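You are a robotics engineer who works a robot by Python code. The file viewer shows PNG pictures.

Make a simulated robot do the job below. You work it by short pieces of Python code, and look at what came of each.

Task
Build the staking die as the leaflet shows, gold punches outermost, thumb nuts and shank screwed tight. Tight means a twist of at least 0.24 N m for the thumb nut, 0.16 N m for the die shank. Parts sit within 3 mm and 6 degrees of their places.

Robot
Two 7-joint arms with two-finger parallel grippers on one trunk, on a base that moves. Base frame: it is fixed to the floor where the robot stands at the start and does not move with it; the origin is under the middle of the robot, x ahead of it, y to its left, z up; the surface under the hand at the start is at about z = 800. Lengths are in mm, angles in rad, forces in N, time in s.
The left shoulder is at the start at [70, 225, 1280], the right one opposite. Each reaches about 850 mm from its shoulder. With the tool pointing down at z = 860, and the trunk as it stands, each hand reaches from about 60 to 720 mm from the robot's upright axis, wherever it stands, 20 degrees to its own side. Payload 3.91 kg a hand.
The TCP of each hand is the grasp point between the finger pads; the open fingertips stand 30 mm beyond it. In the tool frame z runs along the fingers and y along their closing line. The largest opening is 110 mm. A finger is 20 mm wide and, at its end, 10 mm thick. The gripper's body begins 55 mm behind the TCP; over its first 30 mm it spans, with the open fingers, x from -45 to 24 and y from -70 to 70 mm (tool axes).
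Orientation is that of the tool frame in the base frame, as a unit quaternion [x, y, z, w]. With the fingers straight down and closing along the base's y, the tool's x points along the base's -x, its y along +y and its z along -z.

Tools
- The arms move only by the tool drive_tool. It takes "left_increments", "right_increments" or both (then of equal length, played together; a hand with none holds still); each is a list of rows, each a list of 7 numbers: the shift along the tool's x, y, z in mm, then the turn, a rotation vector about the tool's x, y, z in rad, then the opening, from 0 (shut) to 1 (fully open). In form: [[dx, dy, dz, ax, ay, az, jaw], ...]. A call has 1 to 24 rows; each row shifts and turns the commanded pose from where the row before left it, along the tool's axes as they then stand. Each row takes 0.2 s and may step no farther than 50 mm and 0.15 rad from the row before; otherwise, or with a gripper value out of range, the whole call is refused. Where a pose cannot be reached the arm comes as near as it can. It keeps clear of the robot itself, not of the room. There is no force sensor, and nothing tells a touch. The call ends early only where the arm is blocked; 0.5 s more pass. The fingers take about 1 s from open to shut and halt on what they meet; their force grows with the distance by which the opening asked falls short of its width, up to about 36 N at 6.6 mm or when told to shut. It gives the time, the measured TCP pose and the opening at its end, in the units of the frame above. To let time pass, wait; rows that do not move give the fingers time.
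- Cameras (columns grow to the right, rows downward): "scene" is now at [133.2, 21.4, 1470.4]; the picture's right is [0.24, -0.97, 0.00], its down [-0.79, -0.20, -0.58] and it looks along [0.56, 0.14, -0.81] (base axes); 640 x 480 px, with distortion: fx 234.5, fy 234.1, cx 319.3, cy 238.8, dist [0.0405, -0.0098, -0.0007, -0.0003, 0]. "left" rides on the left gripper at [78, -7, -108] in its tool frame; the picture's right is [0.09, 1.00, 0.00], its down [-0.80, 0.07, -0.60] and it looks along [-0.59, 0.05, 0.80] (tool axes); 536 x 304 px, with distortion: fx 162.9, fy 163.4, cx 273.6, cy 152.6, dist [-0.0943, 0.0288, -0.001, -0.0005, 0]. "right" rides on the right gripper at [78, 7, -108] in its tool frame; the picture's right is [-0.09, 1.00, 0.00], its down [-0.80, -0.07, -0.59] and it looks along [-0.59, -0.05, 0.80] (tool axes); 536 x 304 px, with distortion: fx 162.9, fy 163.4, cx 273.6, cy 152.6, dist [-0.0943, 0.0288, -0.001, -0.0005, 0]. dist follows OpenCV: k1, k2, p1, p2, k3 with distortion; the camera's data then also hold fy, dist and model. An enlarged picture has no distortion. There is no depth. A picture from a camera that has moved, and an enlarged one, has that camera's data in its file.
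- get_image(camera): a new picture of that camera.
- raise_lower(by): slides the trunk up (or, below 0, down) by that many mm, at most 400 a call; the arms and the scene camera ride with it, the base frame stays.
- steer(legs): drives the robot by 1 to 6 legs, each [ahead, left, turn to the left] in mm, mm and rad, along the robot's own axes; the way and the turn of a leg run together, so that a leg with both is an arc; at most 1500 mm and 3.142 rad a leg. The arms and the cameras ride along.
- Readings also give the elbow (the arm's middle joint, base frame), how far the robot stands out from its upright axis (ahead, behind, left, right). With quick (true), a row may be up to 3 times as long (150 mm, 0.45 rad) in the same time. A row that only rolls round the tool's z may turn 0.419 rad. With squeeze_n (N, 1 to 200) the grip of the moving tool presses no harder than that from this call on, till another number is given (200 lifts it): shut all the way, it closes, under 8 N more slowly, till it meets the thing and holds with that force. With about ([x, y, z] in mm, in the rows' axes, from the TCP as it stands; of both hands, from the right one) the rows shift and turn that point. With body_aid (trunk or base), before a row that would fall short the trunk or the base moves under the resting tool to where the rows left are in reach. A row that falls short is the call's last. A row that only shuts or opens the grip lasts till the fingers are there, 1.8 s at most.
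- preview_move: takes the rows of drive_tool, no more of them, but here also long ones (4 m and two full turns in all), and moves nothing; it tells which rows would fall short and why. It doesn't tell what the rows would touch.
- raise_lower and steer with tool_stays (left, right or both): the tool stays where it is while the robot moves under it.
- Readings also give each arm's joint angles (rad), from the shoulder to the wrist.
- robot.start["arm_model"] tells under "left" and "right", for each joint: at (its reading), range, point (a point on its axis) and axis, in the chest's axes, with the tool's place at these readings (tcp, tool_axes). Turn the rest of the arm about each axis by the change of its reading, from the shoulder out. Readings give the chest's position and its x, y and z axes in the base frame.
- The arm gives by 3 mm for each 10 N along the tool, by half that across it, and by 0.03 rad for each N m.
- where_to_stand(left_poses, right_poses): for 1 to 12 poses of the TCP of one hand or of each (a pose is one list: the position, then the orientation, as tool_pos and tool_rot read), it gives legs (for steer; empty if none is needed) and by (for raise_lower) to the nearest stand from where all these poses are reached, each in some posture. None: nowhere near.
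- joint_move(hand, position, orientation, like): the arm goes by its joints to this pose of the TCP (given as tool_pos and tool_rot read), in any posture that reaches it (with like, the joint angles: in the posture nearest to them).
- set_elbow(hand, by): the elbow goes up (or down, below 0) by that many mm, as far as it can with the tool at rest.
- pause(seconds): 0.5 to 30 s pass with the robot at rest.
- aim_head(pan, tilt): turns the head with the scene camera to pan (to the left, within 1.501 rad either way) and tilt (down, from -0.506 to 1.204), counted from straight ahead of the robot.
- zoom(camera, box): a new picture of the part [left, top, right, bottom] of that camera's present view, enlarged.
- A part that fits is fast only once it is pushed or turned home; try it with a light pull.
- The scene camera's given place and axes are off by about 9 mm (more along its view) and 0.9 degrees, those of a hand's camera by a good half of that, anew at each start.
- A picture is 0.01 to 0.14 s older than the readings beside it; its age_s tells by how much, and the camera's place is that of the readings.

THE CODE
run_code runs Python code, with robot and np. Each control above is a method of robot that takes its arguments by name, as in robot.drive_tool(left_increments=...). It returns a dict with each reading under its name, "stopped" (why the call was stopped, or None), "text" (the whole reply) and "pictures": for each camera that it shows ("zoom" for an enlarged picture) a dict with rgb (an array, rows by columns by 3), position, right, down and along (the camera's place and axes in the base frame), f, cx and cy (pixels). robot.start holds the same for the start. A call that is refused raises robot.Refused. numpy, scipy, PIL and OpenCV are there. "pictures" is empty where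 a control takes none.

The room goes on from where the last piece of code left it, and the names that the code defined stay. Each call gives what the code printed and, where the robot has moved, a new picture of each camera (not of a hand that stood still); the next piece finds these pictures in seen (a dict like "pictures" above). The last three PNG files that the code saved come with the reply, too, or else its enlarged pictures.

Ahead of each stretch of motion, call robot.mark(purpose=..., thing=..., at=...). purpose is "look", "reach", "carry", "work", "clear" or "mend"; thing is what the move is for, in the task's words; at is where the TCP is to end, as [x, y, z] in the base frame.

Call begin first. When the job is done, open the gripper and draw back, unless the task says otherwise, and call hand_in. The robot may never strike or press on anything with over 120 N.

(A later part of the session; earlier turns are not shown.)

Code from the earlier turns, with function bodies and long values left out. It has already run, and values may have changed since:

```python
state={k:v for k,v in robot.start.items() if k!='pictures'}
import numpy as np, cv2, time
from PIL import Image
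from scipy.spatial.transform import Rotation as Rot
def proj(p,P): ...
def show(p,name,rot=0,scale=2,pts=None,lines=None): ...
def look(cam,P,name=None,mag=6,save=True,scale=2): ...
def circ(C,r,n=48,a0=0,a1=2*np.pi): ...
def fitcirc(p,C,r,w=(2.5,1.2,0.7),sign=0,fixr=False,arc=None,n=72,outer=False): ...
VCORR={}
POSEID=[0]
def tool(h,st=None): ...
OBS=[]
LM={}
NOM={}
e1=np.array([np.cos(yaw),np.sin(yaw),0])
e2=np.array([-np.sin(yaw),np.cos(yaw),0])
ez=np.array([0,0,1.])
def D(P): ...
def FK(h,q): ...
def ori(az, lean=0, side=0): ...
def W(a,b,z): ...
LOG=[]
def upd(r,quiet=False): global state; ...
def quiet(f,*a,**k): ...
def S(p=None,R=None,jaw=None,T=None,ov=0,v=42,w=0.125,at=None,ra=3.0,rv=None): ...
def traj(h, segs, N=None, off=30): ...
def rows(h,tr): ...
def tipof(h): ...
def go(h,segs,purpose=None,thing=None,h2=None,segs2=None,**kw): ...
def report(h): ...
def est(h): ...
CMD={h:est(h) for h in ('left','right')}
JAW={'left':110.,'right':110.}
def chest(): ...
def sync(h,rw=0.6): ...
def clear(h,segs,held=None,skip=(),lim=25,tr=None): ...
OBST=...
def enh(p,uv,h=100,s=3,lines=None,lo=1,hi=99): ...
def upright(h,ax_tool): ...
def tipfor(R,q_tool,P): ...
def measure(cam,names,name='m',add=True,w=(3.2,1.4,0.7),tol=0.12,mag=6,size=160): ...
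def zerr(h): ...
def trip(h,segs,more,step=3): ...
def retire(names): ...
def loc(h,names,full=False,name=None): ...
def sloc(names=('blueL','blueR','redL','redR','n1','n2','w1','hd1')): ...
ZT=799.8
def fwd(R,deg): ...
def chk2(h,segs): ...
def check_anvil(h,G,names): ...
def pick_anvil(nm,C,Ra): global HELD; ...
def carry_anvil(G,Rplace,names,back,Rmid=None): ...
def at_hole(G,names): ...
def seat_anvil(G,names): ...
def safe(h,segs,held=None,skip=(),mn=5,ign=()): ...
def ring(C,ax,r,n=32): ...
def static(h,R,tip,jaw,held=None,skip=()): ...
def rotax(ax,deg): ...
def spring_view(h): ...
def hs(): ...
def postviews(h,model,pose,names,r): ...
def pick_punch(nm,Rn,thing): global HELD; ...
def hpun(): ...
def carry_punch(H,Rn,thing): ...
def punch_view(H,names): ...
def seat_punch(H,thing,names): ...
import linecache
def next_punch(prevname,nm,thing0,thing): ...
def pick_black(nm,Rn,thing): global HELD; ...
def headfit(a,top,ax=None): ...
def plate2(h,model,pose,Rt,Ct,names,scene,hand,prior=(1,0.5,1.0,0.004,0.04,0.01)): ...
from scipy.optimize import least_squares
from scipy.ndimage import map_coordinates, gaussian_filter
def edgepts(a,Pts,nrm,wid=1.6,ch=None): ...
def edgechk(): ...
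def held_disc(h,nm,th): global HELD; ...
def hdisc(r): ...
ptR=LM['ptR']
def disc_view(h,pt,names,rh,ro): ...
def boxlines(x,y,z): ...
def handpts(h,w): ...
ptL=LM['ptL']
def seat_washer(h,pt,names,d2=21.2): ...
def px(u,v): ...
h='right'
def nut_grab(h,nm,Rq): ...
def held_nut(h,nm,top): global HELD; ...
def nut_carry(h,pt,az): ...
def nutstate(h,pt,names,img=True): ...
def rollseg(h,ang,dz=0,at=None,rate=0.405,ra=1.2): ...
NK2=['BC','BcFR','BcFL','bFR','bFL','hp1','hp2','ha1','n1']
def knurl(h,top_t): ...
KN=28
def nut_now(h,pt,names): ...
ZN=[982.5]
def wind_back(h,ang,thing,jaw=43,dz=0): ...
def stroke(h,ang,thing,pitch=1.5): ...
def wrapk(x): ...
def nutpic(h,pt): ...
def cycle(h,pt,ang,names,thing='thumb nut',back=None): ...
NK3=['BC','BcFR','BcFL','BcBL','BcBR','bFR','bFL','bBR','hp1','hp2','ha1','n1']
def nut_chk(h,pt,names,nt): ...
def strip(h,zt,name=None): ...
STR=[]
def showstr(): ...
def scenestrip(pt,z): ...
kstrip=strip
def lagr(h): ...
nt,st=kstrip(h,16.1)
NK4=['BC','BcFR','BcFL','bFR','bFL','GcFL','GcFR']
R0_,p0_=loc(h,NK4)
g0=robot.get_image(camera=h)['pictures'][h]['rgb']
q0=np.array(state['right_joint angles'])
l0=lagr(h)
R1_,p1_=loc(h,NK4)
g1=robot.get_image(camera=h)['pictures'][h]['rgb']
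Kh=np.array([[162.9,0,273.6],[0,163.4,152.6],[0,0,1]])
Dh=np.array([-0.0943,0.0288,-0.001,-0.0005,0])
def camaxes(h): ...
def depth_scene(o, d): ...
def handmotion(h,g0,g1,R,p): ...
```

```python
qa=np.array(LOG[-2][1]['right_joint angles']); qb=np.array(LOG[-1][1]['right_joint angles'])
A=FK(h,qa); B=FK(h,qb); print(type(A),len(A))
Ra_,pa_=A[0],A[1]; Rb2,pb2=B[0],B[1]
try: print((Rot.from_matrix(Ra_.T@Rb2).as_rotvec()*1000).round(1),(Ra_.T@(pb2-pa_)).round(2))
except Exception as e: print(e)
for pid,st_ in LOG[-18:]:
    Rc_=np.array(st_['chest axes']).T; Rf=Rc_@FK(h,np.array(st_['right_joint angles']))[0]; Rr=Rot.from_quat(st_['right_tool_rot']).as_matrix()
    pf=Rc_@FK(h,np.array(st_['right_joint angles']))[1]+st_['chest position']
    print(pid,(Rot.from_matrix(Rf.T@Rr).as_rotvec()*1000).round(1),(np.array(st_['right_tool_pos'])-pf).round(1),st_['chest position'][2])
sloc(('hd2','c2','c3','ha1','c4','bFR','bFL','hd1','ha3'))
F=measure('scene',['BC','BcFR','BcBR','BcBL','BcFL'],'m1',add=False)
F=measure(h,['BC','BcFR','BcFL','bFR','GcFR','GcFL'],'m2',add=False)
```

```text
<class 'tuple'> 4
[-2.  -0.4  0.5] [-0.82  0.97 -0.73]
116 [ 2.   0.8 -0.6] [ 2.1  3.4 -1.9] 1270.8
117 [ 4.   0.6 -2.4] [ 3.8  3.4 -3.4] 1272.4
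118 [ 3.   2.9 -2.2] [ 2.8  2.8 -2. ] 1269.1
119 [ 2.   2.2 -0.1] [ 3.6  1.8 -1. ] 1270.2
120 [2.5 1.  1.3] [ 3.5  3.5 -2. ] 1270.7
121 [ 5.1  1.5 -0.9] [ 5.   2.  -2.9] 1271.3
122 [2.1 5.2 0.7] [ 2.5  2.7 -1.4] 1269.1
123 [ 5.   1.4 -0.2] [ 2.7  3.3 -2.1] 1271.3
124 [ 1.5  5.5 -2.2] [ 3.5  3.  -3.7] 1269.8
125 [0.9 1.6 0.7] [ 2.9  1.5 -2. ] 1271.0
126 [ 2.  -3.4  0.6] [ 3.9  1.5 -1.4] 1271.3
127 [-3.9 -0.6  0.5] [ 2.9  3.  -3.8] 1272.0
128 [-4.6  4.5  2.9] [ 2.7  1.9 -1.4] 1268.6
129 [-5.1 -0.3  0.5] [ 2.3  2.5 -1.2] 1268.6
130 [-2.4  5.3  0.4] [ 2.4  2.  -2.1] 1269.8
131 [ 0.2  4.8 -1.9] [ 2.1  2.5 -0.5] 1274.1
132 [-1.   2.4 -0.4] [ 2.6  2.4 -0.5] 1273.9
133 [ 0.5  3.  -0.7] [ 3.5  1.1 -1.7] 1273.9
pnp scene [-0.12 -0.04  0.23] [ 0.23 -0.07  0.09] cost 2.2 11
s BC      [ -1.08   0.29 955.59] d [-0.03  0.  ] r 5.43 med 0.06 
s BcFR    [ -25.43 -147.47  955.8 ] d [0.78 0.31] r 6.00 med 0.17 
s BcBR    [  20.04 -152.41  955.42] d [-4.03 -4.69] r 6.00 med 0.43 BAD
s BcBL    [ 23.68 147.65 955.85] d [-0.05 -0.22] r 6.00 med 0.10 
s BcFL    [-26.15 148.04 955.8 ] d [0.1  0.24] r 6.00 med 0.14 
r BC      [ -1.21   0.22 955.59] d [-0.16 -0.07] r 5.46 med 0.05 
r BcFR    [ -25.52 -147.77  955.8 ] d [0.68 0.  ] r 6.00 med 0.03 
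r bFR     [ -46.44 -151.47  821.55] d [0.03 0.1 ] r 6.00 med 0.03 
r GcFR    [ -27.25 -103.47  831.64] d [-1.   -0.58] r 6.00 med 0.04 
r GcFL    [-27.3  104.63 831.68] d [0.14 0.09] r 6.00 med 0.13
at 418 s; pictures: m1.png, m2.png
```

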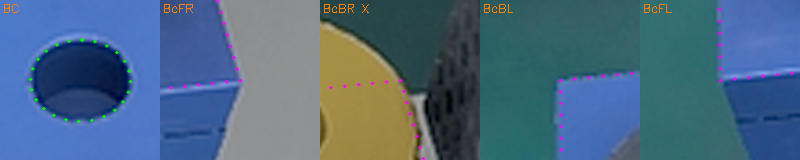

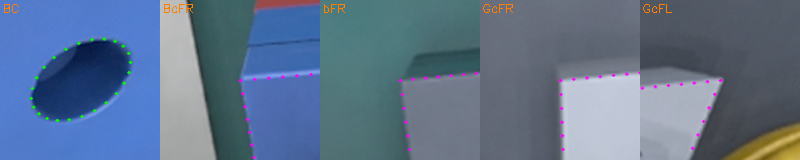

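```python
OBS[:]=[o for o in OBS if o['n']!='GcFR']; LM['GcFR']=W(-27.2,-103.4,831.6); LM['BcFR']=W(-25.5,-147.7,955.8); OBS[:]=[o for o in OBS if o['n']!='BcFR']
R,p=loc(h,NK4); print(D(tipof(h)),D(ptR))
Rc_=CMD[h][0]; az_now=np.degrees(np.arctan2(Rc_[:,0]@e2,Rc_[:,0]@e1)); print(az_now)
back=np.radians((90-az_now)%360); print(back)
s=[rollseg(h,-back),S(jaw=0,T=1)]
go(h,s,'reach','thumb nut')
def snap(h):
    g=robot.get_image(camera=h)['pictures'][h]['rgb']; R,p=est(h); nt,st=kstrip(h,16.1)
    return dict(g=g,R=R,p=p,nt=nt,st=st,Rr=tool(h)[0],q=np.array(state[h+'_joint angles']),Rc=CMD[h][0])
def sshift(s0,s1):
    def prof_(st):
        v=st[14:50].mean((0,2)); v=np.abs(np.gradient(gaussian_filter(v,1.0))); v=v/(gaussian_filter(v,40)+1e-6); return v-v.mean()
    a,b=prof_(s0),prof_(s1); ks=np.arange(-28,29); c=np.array([np.dot(a[40:-40],np.roll(b,-k)[40:-40]) for k in ks]); i=int(np.argmax(c))
    d=0.5*(c[i-1]-c[i+1])/(c[i-1]-2*c[i]+c[i+1]) if 0<i<len(c)-1 else 0
    return (ks[i]+d)*1.6/399
def compare(h,A,B):
    x=quiet(handmotion,h,A['g'],B['g'],A['R'],A['p']); cmd=Rot.from_matrix(A['Rc'].T@B['Rc']).as_rotvec()[2]; rd=Rot.from_matrix(A['Rr'].T@B['Rr']).as_rotvec()[2]
    print('cmd %.1f reading %.1f j7 %.1f camera %.1f mrad | knurl in hand %.1f | nut shift in hand'%(cmd*1e3,rd*1e3,(B['q'][6]-A['q'][6])*1e3,x[2]*1e3,sshift(A['st'],B['st'])*1e3),(B['nt']-A['nt']).round(2),'hand shift',x[3:].round(2),'w',state[h+'_gripper_width'])
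R,p=loc(h,NK3); A=snap(h); print(A['nt'],lagr(h))
go(h,[S(rv=CMD[h][0][:,2]*0.03,T=2,ra=1)],'work','thumb nut'); B=snap(h); compare(h,A,B)
STR=[A['st'],B['st']]; showstr()
```

```text
pnp right [-1.32 -1.26  0.37] [-0.21  0.2   1.14] cost 3.9 6
loc ['BC', 'BcFR', 'bFR', 'bFL', 'GcFL', 'GcFR'] bad [] tip [  -0.26 -126.69  963.77] vs cmd [1.08 0.82 0.98] rot [-3.3  5.   3.1]
[  -1.34 -127.51  962.79] [  -1.12 -127.73  976.46]
179.88039094330412
4.714476552239238
#134 t=422.3 right tip [  -1.2 -127.9  963.2] err [ 0.1 -0.3  0.4] rot [-4. -1.  2.] w 33.2 q [ 2.    0.57 -2.2   1.75 -1.13  0.27 -2.01]
loc [] bad ['bFR', 'bBR'] tip [  -1.12 -127.46  962.48] vs cmd [ 0.22  0.05 -0.31] rot [-2.6  0.4 -1.6]
[-1.01 -0.07 16.1 ] 2.1
#135 t=423.0 right tip [  -1.3 -127.7  963.2] err [ 0.1 -0.3  0.4] rot [1. 2. 8.] w 33.2 q [ 1.99  0.57 -2.19  1.75 -1.13  0.27 -1.99]
cmd 30.0 reading 24.1 j7 19.0 camera 22.3 mrad | knurl in hand -21.1 | nut shift in hand [-0.07 -0.   -0.  ] hand shift [-9.22  2.15  0.11] w 33.2
at 423 s; pictures: scene, right, k.png
```

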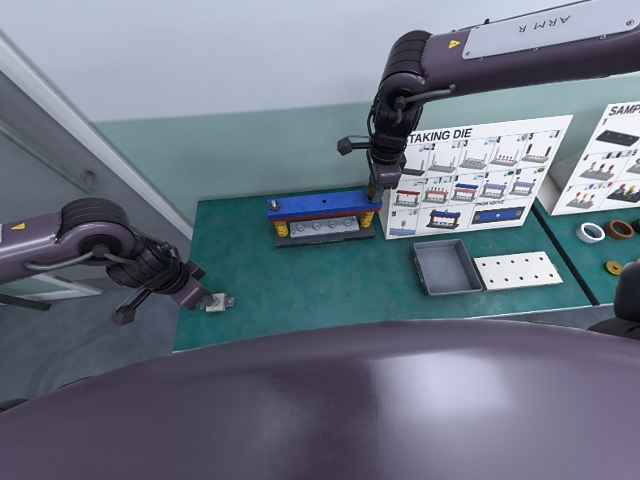

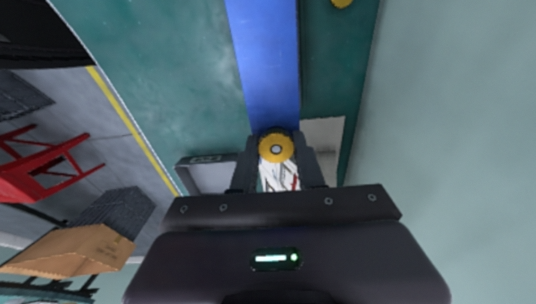

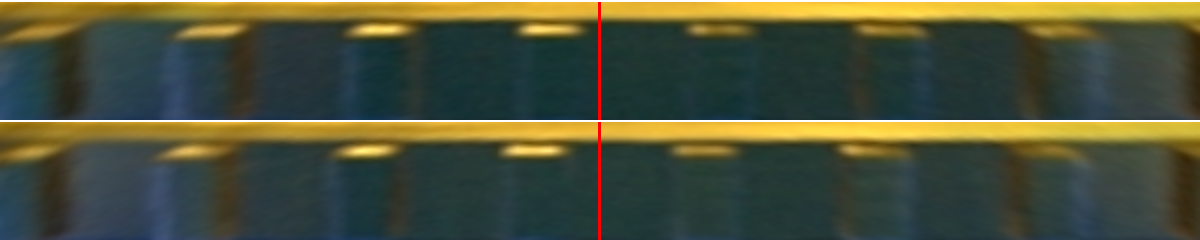

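```python
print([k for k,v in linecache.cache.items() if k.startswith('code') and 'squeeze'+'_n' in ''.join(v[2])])
print(robot.start['text'][:3000])
```

```text
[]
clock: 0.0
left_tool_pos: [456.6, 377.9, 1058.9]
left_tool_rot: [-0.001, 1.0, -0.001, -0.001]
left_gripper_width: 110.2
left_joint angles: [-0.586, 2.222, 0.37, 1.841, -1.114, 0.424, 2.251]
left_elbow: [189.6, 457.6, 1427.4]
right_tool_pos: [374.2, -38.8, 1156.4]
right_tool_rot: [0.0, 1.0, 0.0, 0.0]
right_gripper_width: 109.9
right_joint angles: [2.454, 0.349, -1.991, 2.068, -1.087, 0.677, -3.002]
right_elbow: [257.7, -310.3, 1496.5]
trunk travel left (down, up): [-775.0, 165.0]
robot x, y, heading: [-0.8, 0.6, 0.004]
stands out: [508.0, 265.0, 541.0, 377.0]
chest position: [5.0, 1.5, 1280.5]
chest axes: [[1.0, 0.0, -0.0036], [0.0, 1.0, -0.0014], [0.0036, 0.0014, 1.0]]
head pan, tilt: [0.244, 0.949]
at 423 s; pictures: none, as the robot has not moved
```

```python
stroke(h,4*np.pi/KN,'thumb nut',pitch=0); C=snap(h); compare(h,B,C); print('lag',lagr(h))
STR.append(C['st']); loc(h,NK3); showstr()
```

```text
#136 t=423.9 right tip [  -1.2 -128.2  963.7] err [ 0.4 -0.7  0.9] rot [-2.  7. 11.] w 33.4 q [ 1.94  0.59 -2.12  1.74 -1.19  0.25 -1.58]
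cmd 448.8 reading 445.4 j7 414.0 camera -8.7 mrad | knurl in hand 76.4 | nut shift in hand [ 0.86 -0.04  0.  ] hand shift [  0.66  48.   -10.77] w 33.4
lag 11.4
pnp right [-0.46 -0.12  0.02] [-0.51  1.84 -0.65] cost 0.4 1
loc ['bBR'] bad ['BcFR', 'bFR'] tip [  -2.25 -128.06  962.94] vs cmd [-0.91 -0.55  0.15] rot [-3.5  8.4 10.8]
at 424 s; pictures: scene, right, k.png
```

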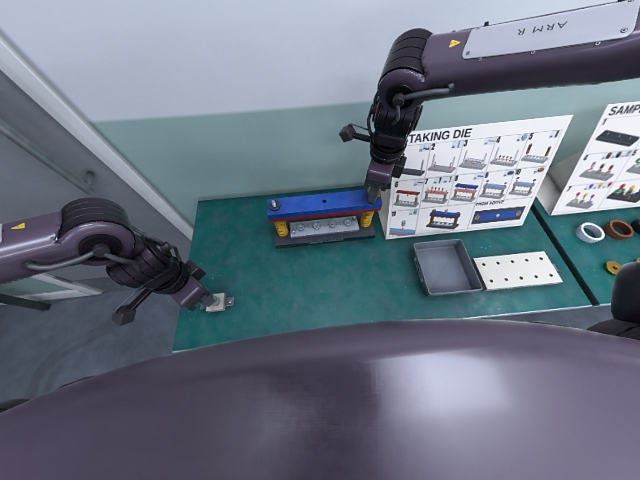

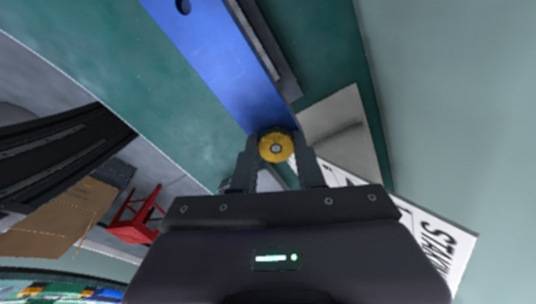

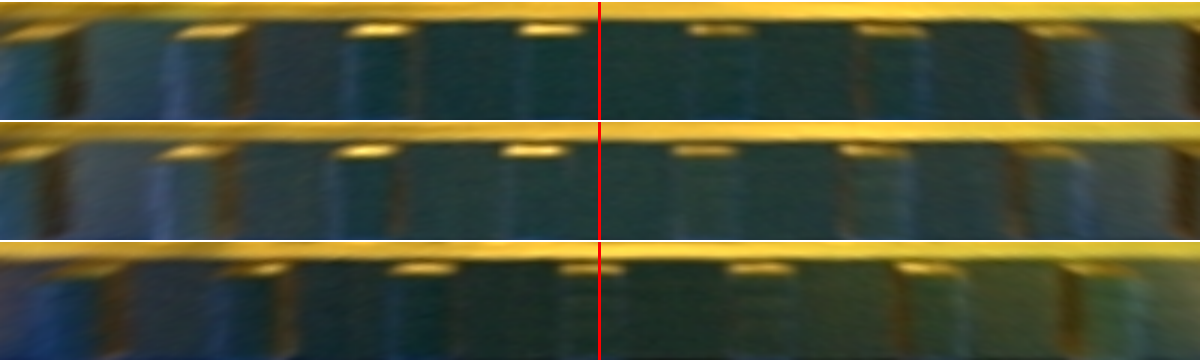

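```python
OBST['nutR']=('c',D(ptR)[:2],17.5,961,977.5)
h='right'; Rq1=fwd(ori(90,0),5.5); t0=tipof(h); dn=D(LM['n1']); n1=LM['n1']; z1=992
s=[S(jaw=47,T=1),S(p=np.r_[t0[:2],z1],T=4,ra=2),S(p=W(90,dn[1],z1),at=4,T=11),S(R=Rq1,at=3,T=8,ra=1.5),S(p=W(90,dn[1],893),at=12,T=8),S(p=W(dn[0]-1,dn[1],893),at=14,T=7)]
print(chk2(h,s)); trip(h,s,[(Rq1,np.r_[n1[:2],803]),(Rq1,np.r_[n1[:2],990]),(ori(150,0),W(0,128,990)),(ori(150,0),W(0,128,962))]); print(static(h,Rq1,np.r_[n1[:2],ZT+3.5],45,skip=('table',)))
go(h,safe(h,s,mn=9),'reach','thumb nut')
R,p=loc(h,['n1','bBR','bBL','GcBR','GcBL','BcBL','BC'],name='m0')
a=look(h,n1,'ra',save=False); Image.fromarray(enh(a,proj(a,n1),80,4,[circ(n1,16.4,24),circ(n1,6.2,16)])).save('f.png')
b=look('scene',W(0,-70,965),'sa',mag=6,save=False); show(b,'a',scale=1.6)
```

```text
(np.float64(0.29), 3, np.float64(0.09), array([ 1.67,  0.03, -2.14,  1.01, -1.08,  0.29, -2.09]))
11 every row is in reach
([(9.4, 'body', 'wall'), (11.1, 'body', 'blue'), (11.2, 'body', 'red')], np.float64(0.0), np.float64(0.36), array([ 1.4 , -0.04, -2.05,  0.73, -1.06,  0.15, -2.26]))
(21, np.float64(20.1), np.float64(0.075)) [(-7.5, 'finger', 'nutR', 1), (0.7, 'finger', 'postR', 1), (1.2, 'finger', 'wR', 1), (6.8, 'finger', 'blue', 1), (10.4, 'body', 'wall', 21), (21.7, 'body', 'blue', 20)]
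#137 t=428.9 right tip [105.3   4.  893.1] err [ 0.2 -1.1  0.1] rot [-2. -1. -1.] w 47.0 q [ 1.72  0.04 -2.21  1.09 -1.01  0.33 -2.01]
pnp right [0.05 0.02 0.39] [-0.34  0.41 -1.53] cost 0.5 3
loc ['n1', 'GcBL', 'BC'] bad [] tip [105.13   4.52 893.  ] vs cmd [ 0.07 -0.67 -0.  ] rot [-1.1  1.6 -4.9]
at 429 s; pictures: scene, right, m0.png, f.png, a.png
```

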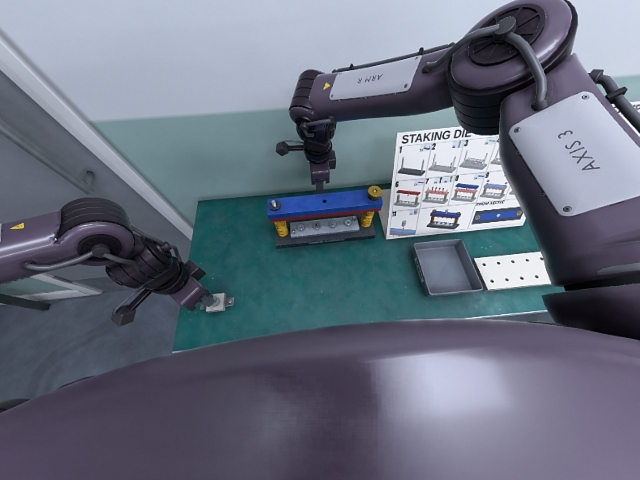

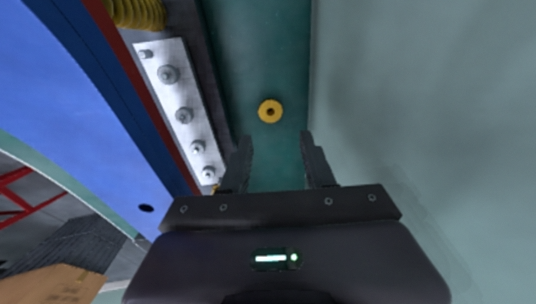

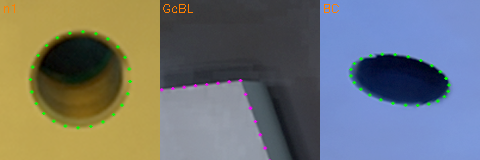

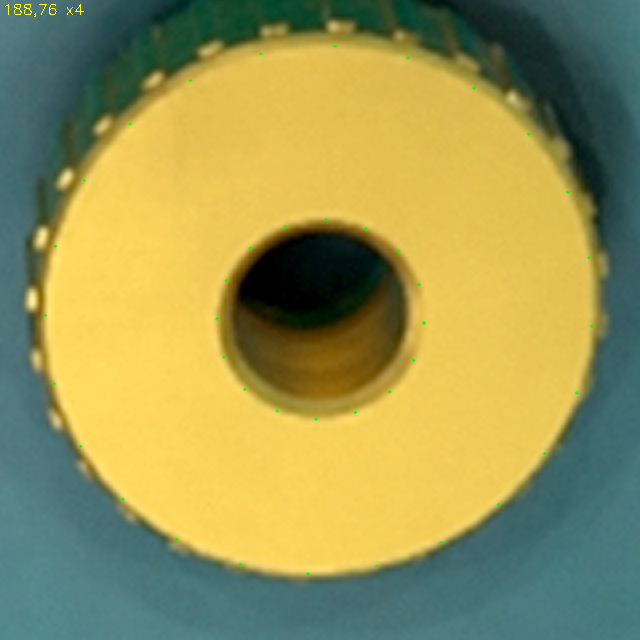

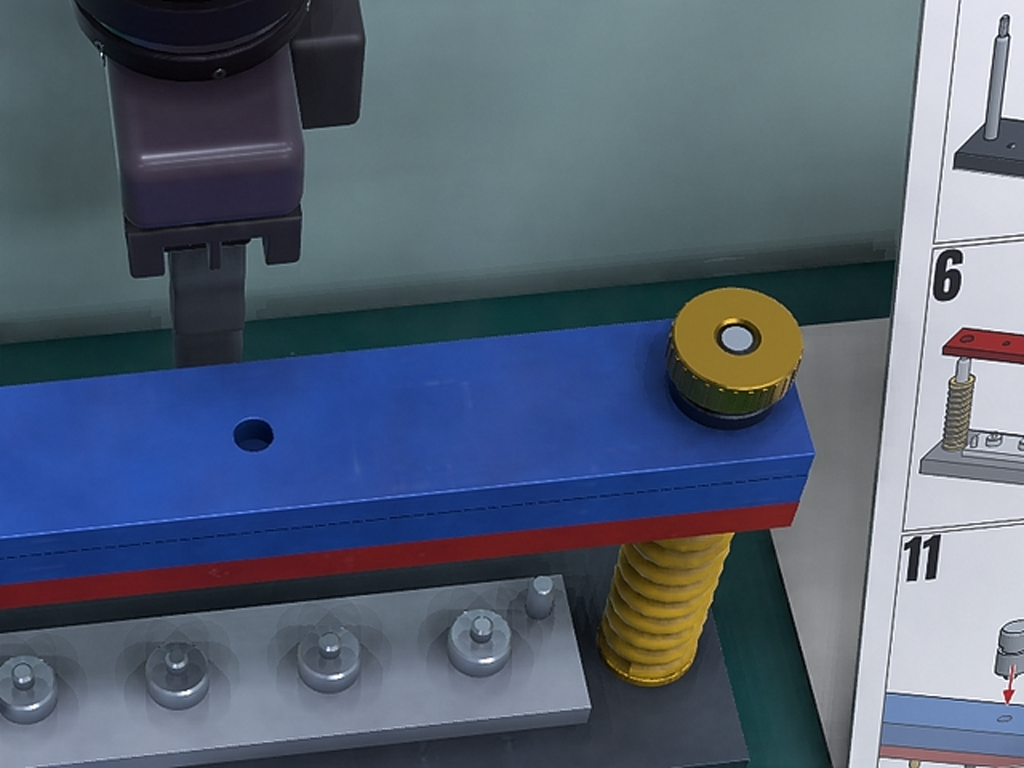

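```python
sync(h,1.0)
P=n1; tg=np.r_[P[:2],ZT+4.6]+Rq1[:,2]*[1,1,0]*4.5
s=[S(p=tg+[0,0,10],R=Rq1,T=8,jaw=44,ra=2.5),S(p=tg,T=3,ov=1,ra=1),S(jaw=0,T=1)]
go(h,safe(h,s,skip=('table',),mn=8),'reach','thumb nut'); print(state['right_gripper_width'])
R,p=loc(h,['GcBR','GcBL','bBR'],name='m0')
def inhand(h,zt,rh=6.15):
    R,p=est(h); top=R@np.array([0,0,zt])+p; a=look(h,top,'ra',save=False)
    f=fitcirc(a,top,rh,w=(2.0,1.0,0.5),outer=True); nt=R.T@(f['C']-p); print('top in tool',nt.round(2),'r %.2f med %.3f'%(f['r'],f['med'])); return a,nt
zt=30-(816.3-(p+R[:,2]*30)[2]); print(zt); a,nt=inhand(h,zt)
top=R@nt+p; ax=-R[:,2]
Image.fromarray(enh(a,proj(a,top),150,3,[ring(top,ax,16.4,24),ring(top,ax,6.15,16),ring(top-10*ax,ax,17,24)])).save('f.png')
```

```text
(11, np.float64(14.3), np.float64(0.001)) [(8.9, 'body', 'wall', 8), (11.4, 'body', 'blue', 7), (11.7, 'body', 'red', 10), (20.9, 'finger', 'wall', 11), (21.1, 'finger', 'base', 11)]
#138 t=431.9 right tip [105.4   6.5 804.6] err [-1.   1.2  0.2] rot [2. 1. 5.] w 33.3 q [ 1.48 -0.04 -2.21  0.85 -0.95  0.25 -2.12]
33.3
pnp right [ 0.41 -0.26 -0.26] [-0.42 -0.93  0.29] cost 0.3 1
loc ['GcBL'] bad [] tip [108.27   6.21 805.03] vs cmd [1.77 1.02 0.63] rot [1.5 2.4 4.4]
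18.72949159065945
top in tool [-2.03  0.15 18.74] r 6.15 med 0.097
at 432 s; pictures: scene, right, m0.png, f.png
```

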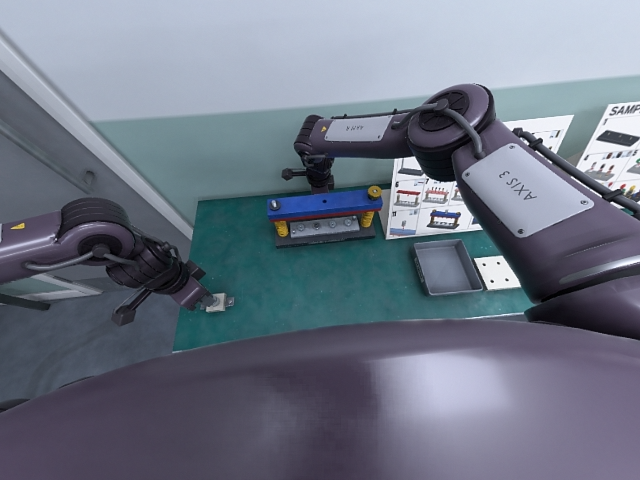

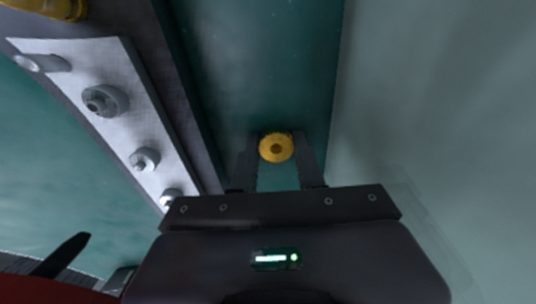

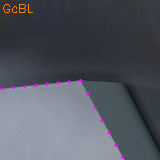

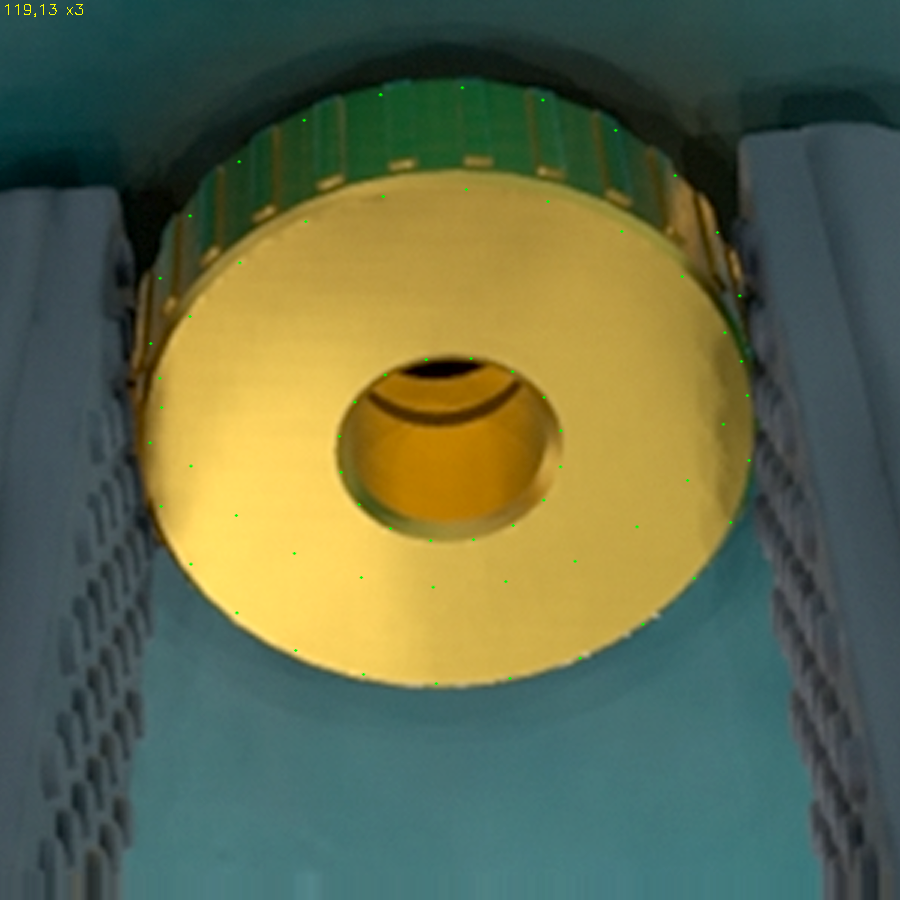

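```python
OBS[:]=[o for o in OBS if not(o['p']['view']==('right',POSEID[0]))]; VCORR.pop(('right',POSEID[0]),None)
HELD=dict(top=np.array([-1.6,0,18.15]),ax=np.array([0,0,-1.]),th=16); HELD['bot']=HELD['top']-16*HELD['ax']; retire(['n1'])
Rb,pb=chest(); 
for az in (150,160): print(az,static(h,ori(az,0),W(0,128,985),33)[1:])
nut_carry(h,ptL,156)
print(state["right joints allow a turn about the tool's z of"])
NL=['BC','BcFL','BcFR','BcBL','bFL','bFR','GcFL','GcFR']
disc_view(h,ptL,NL,6.15,16.4)
```

```text
150 (np.float64(0.0), np.float64(0.2), array([ 2.03, -0.21, -2.21,  1.3 , -0.96,  0.62, -2.63]))
160 (np.float64(0.0), np.float64(0.17), array([ 2.07, -0.23, -2.27,  1.33, -0.87,  0.66, -2.75]))
(np.float64(0.19), 21, np.float64(0.08), array([ 2.06, -0.21, -2.23,  1.32, -0.92,  0.63, -2.7 ]))
(22, np.float64(22.7), np.float64(0.136)) [(8.9, 'body', 'wall', 1), (11.5, 'body', 'blue', 1), (11.9, 'body', 'red', 1), (13.7, 'held', 'postL', 22), (15.3, 'finger', 'postL', 22), (21.0, 'held', 'wL', 22)]
#139 t=436.8 right tip [ -2.7 128.1 987.4] err [-0.1 -0.5  0.8] rot [-0. -2.  9.] w 33.3 q [ 1.95 -0.15 -2.06  1.3  -1.13  0.5  -2.84]
[5.934, -0.524]
pnp right [-1.99 -1.18 -0.68] [ 0.04 -0.44  2.25] cost 12.5 6
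loc ['BC', 'BcFL', 'bFL', 'bFR', 'GcFL', 'GcFR'] bad ['BcFR'] tip [ -3.82 129.04 986.9 ] vs cmd [-1.22  0.44  0.32] rot [ 0.4 -3.2  8.9]
slip [0.02 0.04 0.  ] 6.19 0.043
bottom vs stud [-1.2   0.45  6.33] [ -3.23   0.08 999.99]
at 437 s; pictures: scene, right, m0.png, f.png
```

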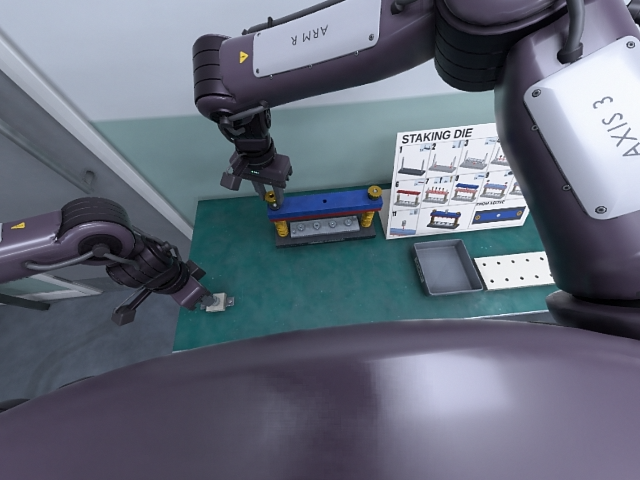

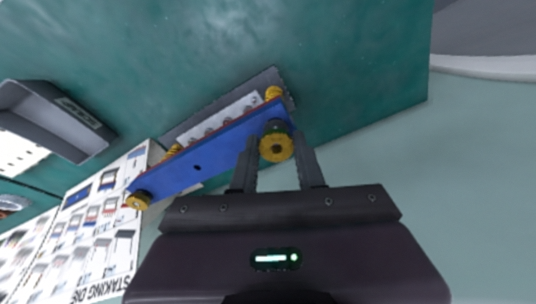

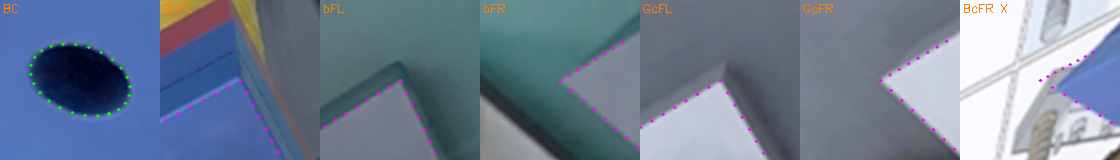

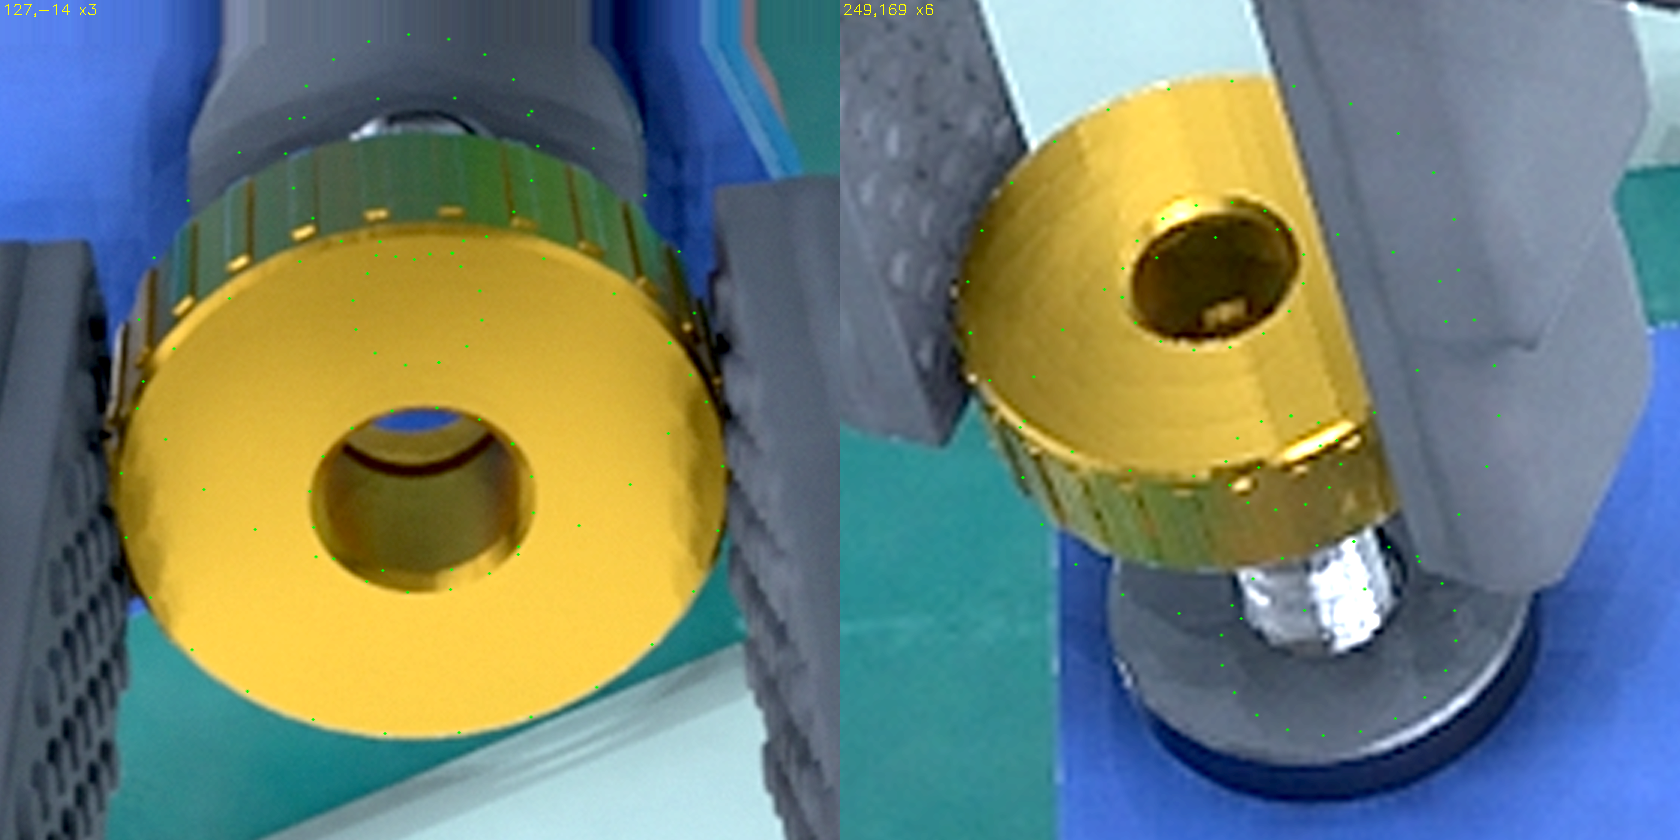

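```python
sync(h,1.0); Ru=upright(h,HELD['ax']); b_=HELD['bot']
go(h,[S(p=tipfor(Ru,b_,ptL+[0,0,2]),R=Ru,T=3),S(p=tipfor(Ru,b_,ptL-[0,0,10.8]),T=6,ra=1.5)],'carry','thumb nut'); print('zerr',zerr(h))
nutstate(h,ptL,NL)
```

```text
#140 t=438.7 right tip [ -3.  127.3 971.7] err [-0.5 -1.2  1.9] rot [-1. -4. -2.] w 33.3 q [ 1.92 -0.16 -2.08  1.28 -1.11  0.48 -2.84]
zerr 1.2762229561978984
pnp right [-1.59 -1.1   0.5 ] [ 0.14 -0.74  2.36] cost 11.1 6
loc ['BC', 'BcFL', 'bFL', 'bFR', 'GcFL', 'GcFR'] bad ['BcFR'] tip [ -2.82 128.8  970.96] vs cmd [-0.21  0.21  1.18] rot [ 1.  -3.1 -2. ]
bottom vs stud [-0.2   0.2  -9.61] slip(tool) [ 0.19 -0.07 -0.  ] 6.18 lean [-3.2 -0.5]
at 439 s; pictures: scene, right, f.png
```

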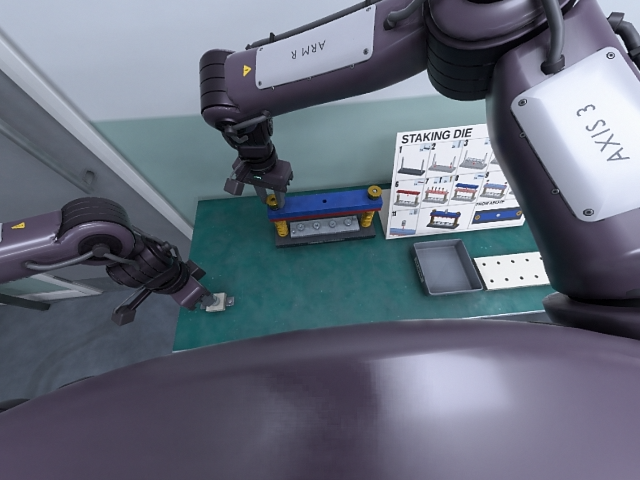

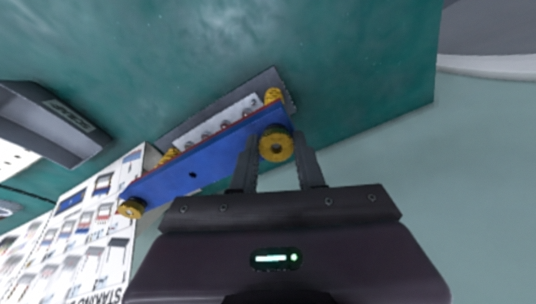

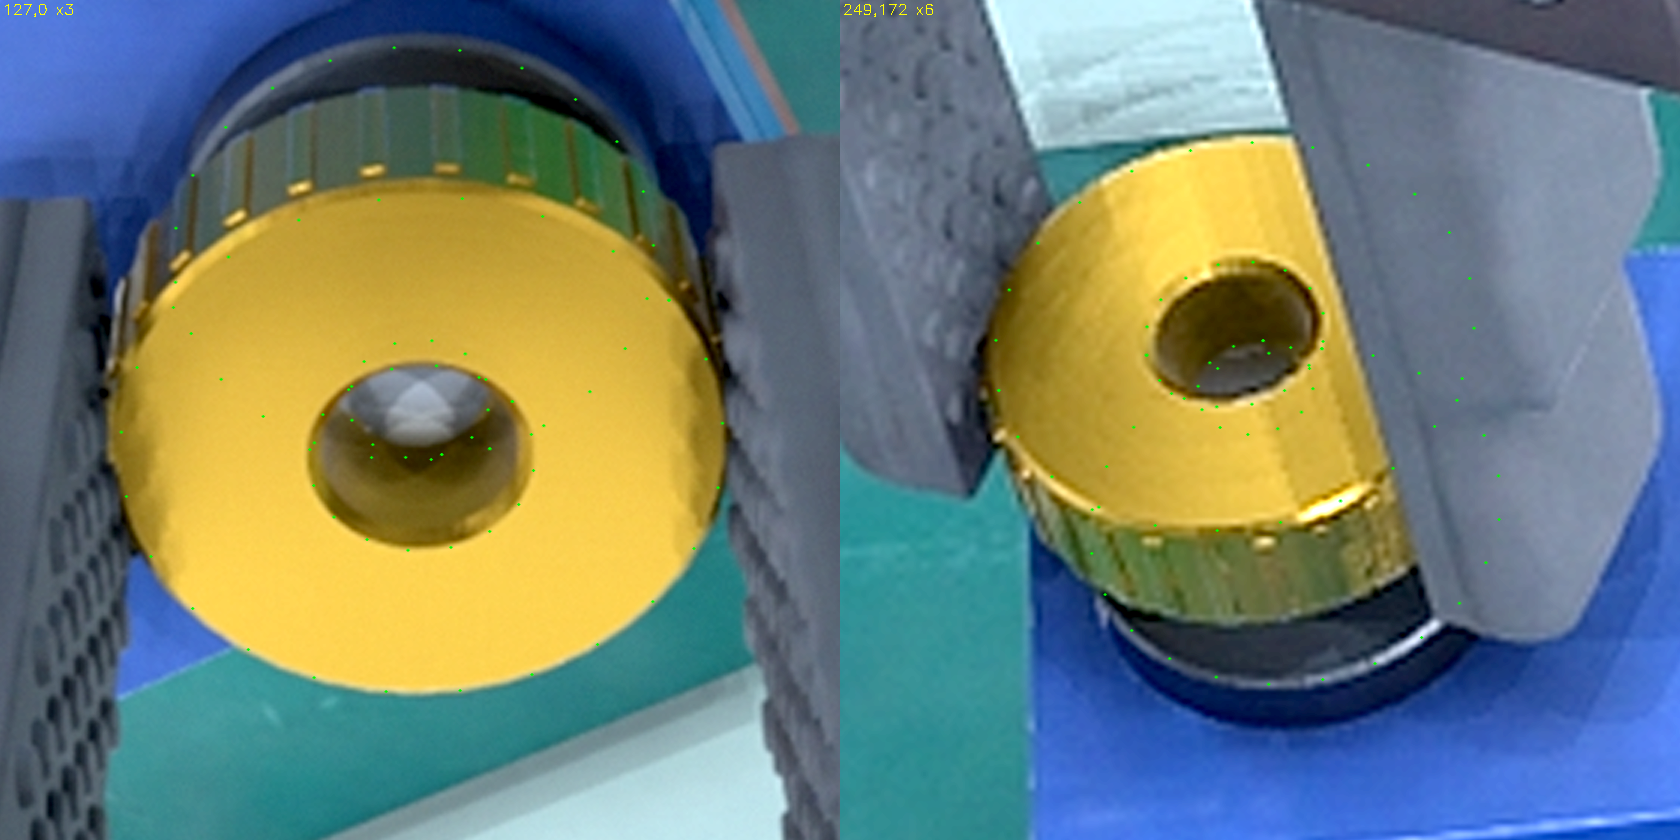

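```python
def drive_tr(h,tr,purpose,thing):
    robot.mark(purpose=purpose,thing=thing,at=[round(float(x),1) for x in tr[-1][1]])
    r=robot.drive_tool(**{h+'_increments':rows(h,tr)}); upd(r,True); CMD[h]=tr[-1][:2]; JAW[h]=tr[-1][2]; report(h)
    if r['stopped']: print(r['text']); raise RuntimeError('stopped')
def stroke_about(h,ang,c,dz,thing):
    c=np.array([c[0],c[1],0.]); R0,p0=CMD[h]
    tr=[(R,p+R0@c-R@c,j) for R,p,j in traj(h,[rollseg(h,ang,dz)])]
    drive_tr(h,tr,'work',thing)
s=[rollseg(h,5.7,2.0)]; clear(h,s,lim=60,skip=('postL','wL')); print(robot.preview_move(right_increments=rows(h,traj(h,s)))['text'])
A=dict(zip(('nt','st'),kstrip(h,17.5)))
stroke_about(h,5.7,(-1.1,0),2.0,'thumb nut'); TOT=5.7
B=dict(zip(('nt','st'),kstrip(h,17.5))); print(A['nt'],B['nt'],'slip',sshift(A['st'],B['st']),'lag',lagr(h),'zerr',zerr(h))
nutstate(h,ptL,NL)
```

```text
clearance [(11.9, 'finger', 'blue', 16), (33.8, 'finger', 'red', 16), (45.8, 'finger', 'sprL', 16), (59.6, 'cam', 'wall', 7)]
every row is in reach
#141 t=442.2 right tip [ -4.1 128.  970. ] err [-1.3  0.   2.2] rot [-3.  6. -7.] w 33.1 q [ 1.76 -0.12 -1.88  1.2  -1.32  0.3   2.72]
[-0.92  0.01 17.5 ] [-0.88 -0.02 17.5 ] slip -0.0005982170749151798 lag -7.3 zerr 2.348067287127833
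pnp right [ 0.54 -1.1  -0.54] [-1.76  0.77  0.94] cost 12.3 6
loc ['BC', 'BcFL', 'bFL', 'bFR', 'GcFL', 'GcFR'] bad ['BcBL'] tip [ -2.71 128.22 969.62] vs cmd [-0.03  0.25  1.84] rot [-3.   5.8 -6.5]
bottom vs stud [ -0.02   0.52 -10.97] slip(tool) [ 0.29 -0.05  0.  ] 6.18 lean [6.2 2.1]
at 442 s; pictures: scene, right, f.png
```

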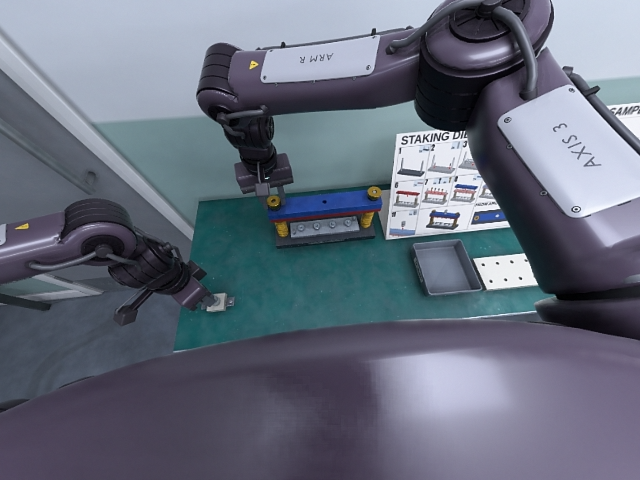

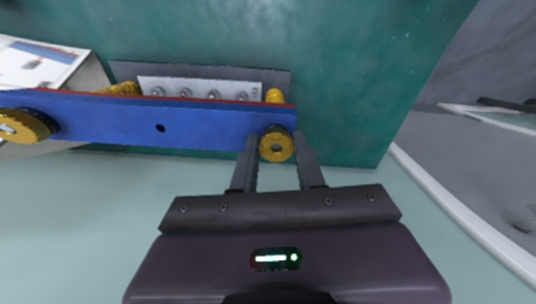

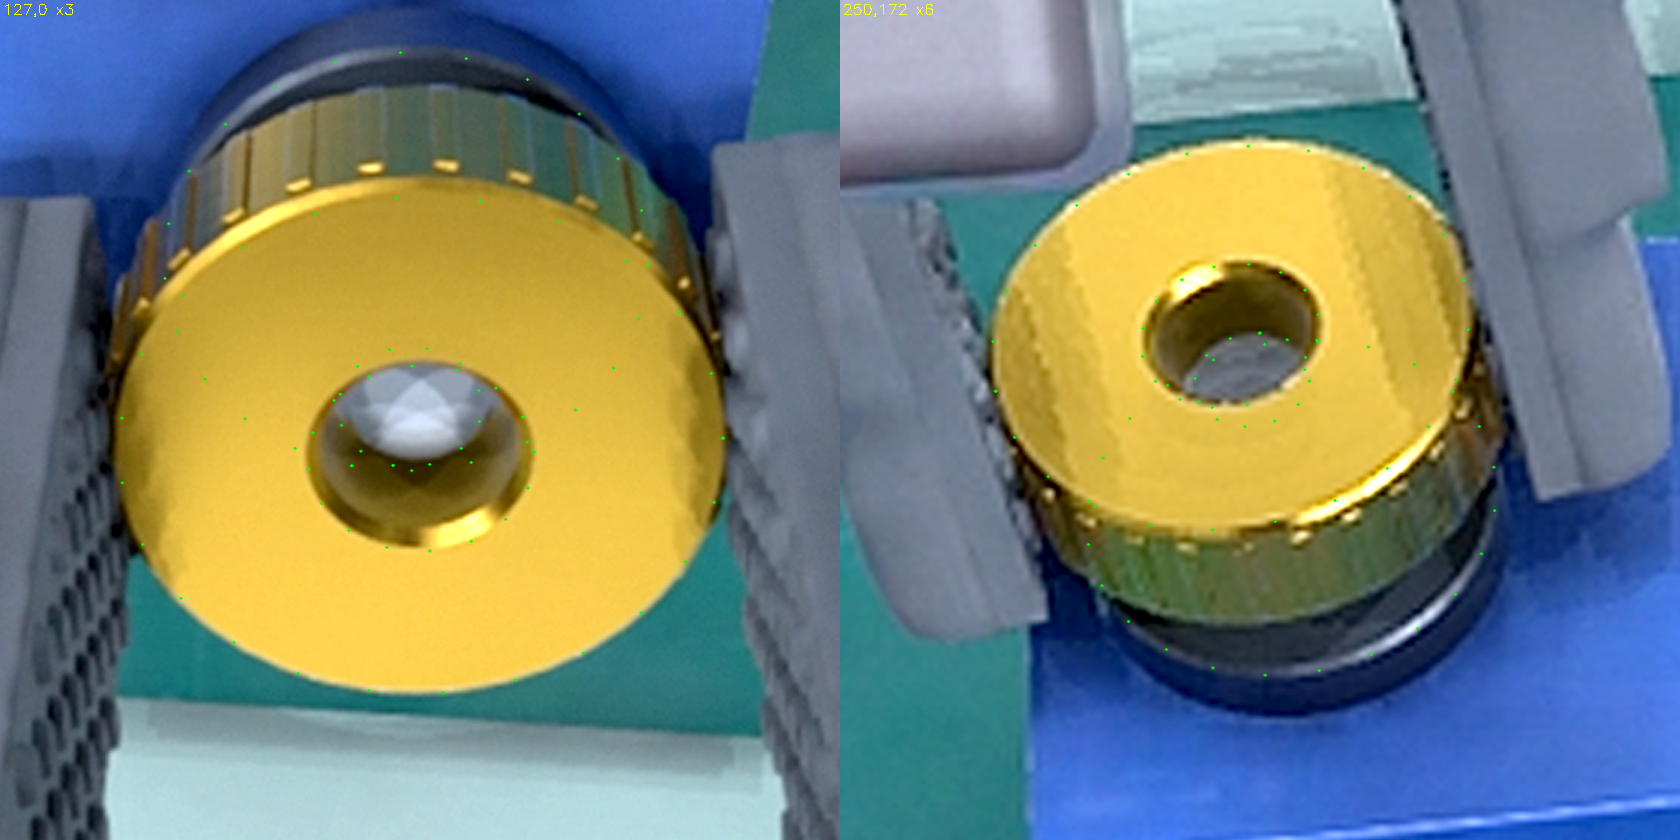

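```python
def wind_back2(h,ang,thing,P=None,dz=0,jaw=43):
    sg=rollseg(h,-ang,dz)
    if P is not None: sg['p']=np.r_[P[:2],sg['p'][2]]
    return go(h,[S(jaw=jaw,T=1),sg,S(jaw=0,T=1)],'reach',thing)
def cyc(h,pt,names,ang,back,P=None,dz=0):
    global TOT
    wind_back2(h,back,'thumb nut',P,dz); R,p=quiet(loc,h,names); zt=30-(ZN[0]-(p+R[:,2]*30)[2])
    A=dict(zip(('nt','st'),kstrip(h,zt))); stroke(h,ang,'thumb nut'); TOT+=ang; ZN[0]-=1.5*ang/6.283
    B=dict(zip(('nt','st'),kstrip(h,zt))); R,p=quiet(loc,h,names); sl=sshift(A['st'],B['st'])
    print('total %.1f'%TOT,A['nt'].round(2),B['nt'].round(2),'slip %.3f'%sl,'lag',lagr(h),'cam lag %.1f'%(-(Rot.from_matrix(R@CMD[h][0].T).as_rotvec()@R[:,2])*1000),'tip',D(p+R[:,2]*30).round(1)); return sl
ZN[0]=976.45+7.3-1.36-0.4
for i in range(3):
    sl=cyc(h,ptL,NL,5.7,5.7,P=ptL if i==0 else None,dz=-0.8 if i else 0)
    if abs(sl)>0.04: break
nutpic(h,ptL)
```

```text
#142 t=447.5 right tip [ -1.4 127.7 968.5] err [-0.3 -0.3  0.7] rot [ 2.  2. -4.] w 32.8 q [ 2.06 -0.23 -2.29  1.34 -0.82  0.63 -2.65]
#143 t=451.1 right tip [ -0.5 127.  967.4] err [ 0.5 -1.1  1. ] rot [ 5. -3. -5.] w 32.6 q [ 1.79 -0.12 -1.92  1.22 -1.29  0.33  2.75]
total 11.4 [ 0.96 -0.03 16.43] [ 0.88 -0.01 16.43] slip -0.016 lag -5.4 cam lag -6.2 tip [ -0.6 128.6 966.8]
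#144 t=456.4 right tip [ -1.2 127.9 968.2] err [-0.  -0.2  1. ] rot [ 4.  1. -6.] w 32.4 q [ 2.05 -0.23 -2.29  1.34 -0.83  0.62 -2.66]
#145 t=460.0 right tip [ -1.  128.  966.2] err [0.1 0.  0.3] rot [ 2.  0. -7.] w 32.4 q [ 1.76 -0.11 -1.89  1.2  -1.31  0.29  2.73]
total 17.1 [ 1.3  -0.01 17.21] [ 1.15 -0.02 17.21] slip -0.044 lag -7.3 cam lag -7.5 tip [ -0.2 128.5 966.4]
at 460 s; pictures: scene, right, f.png
```

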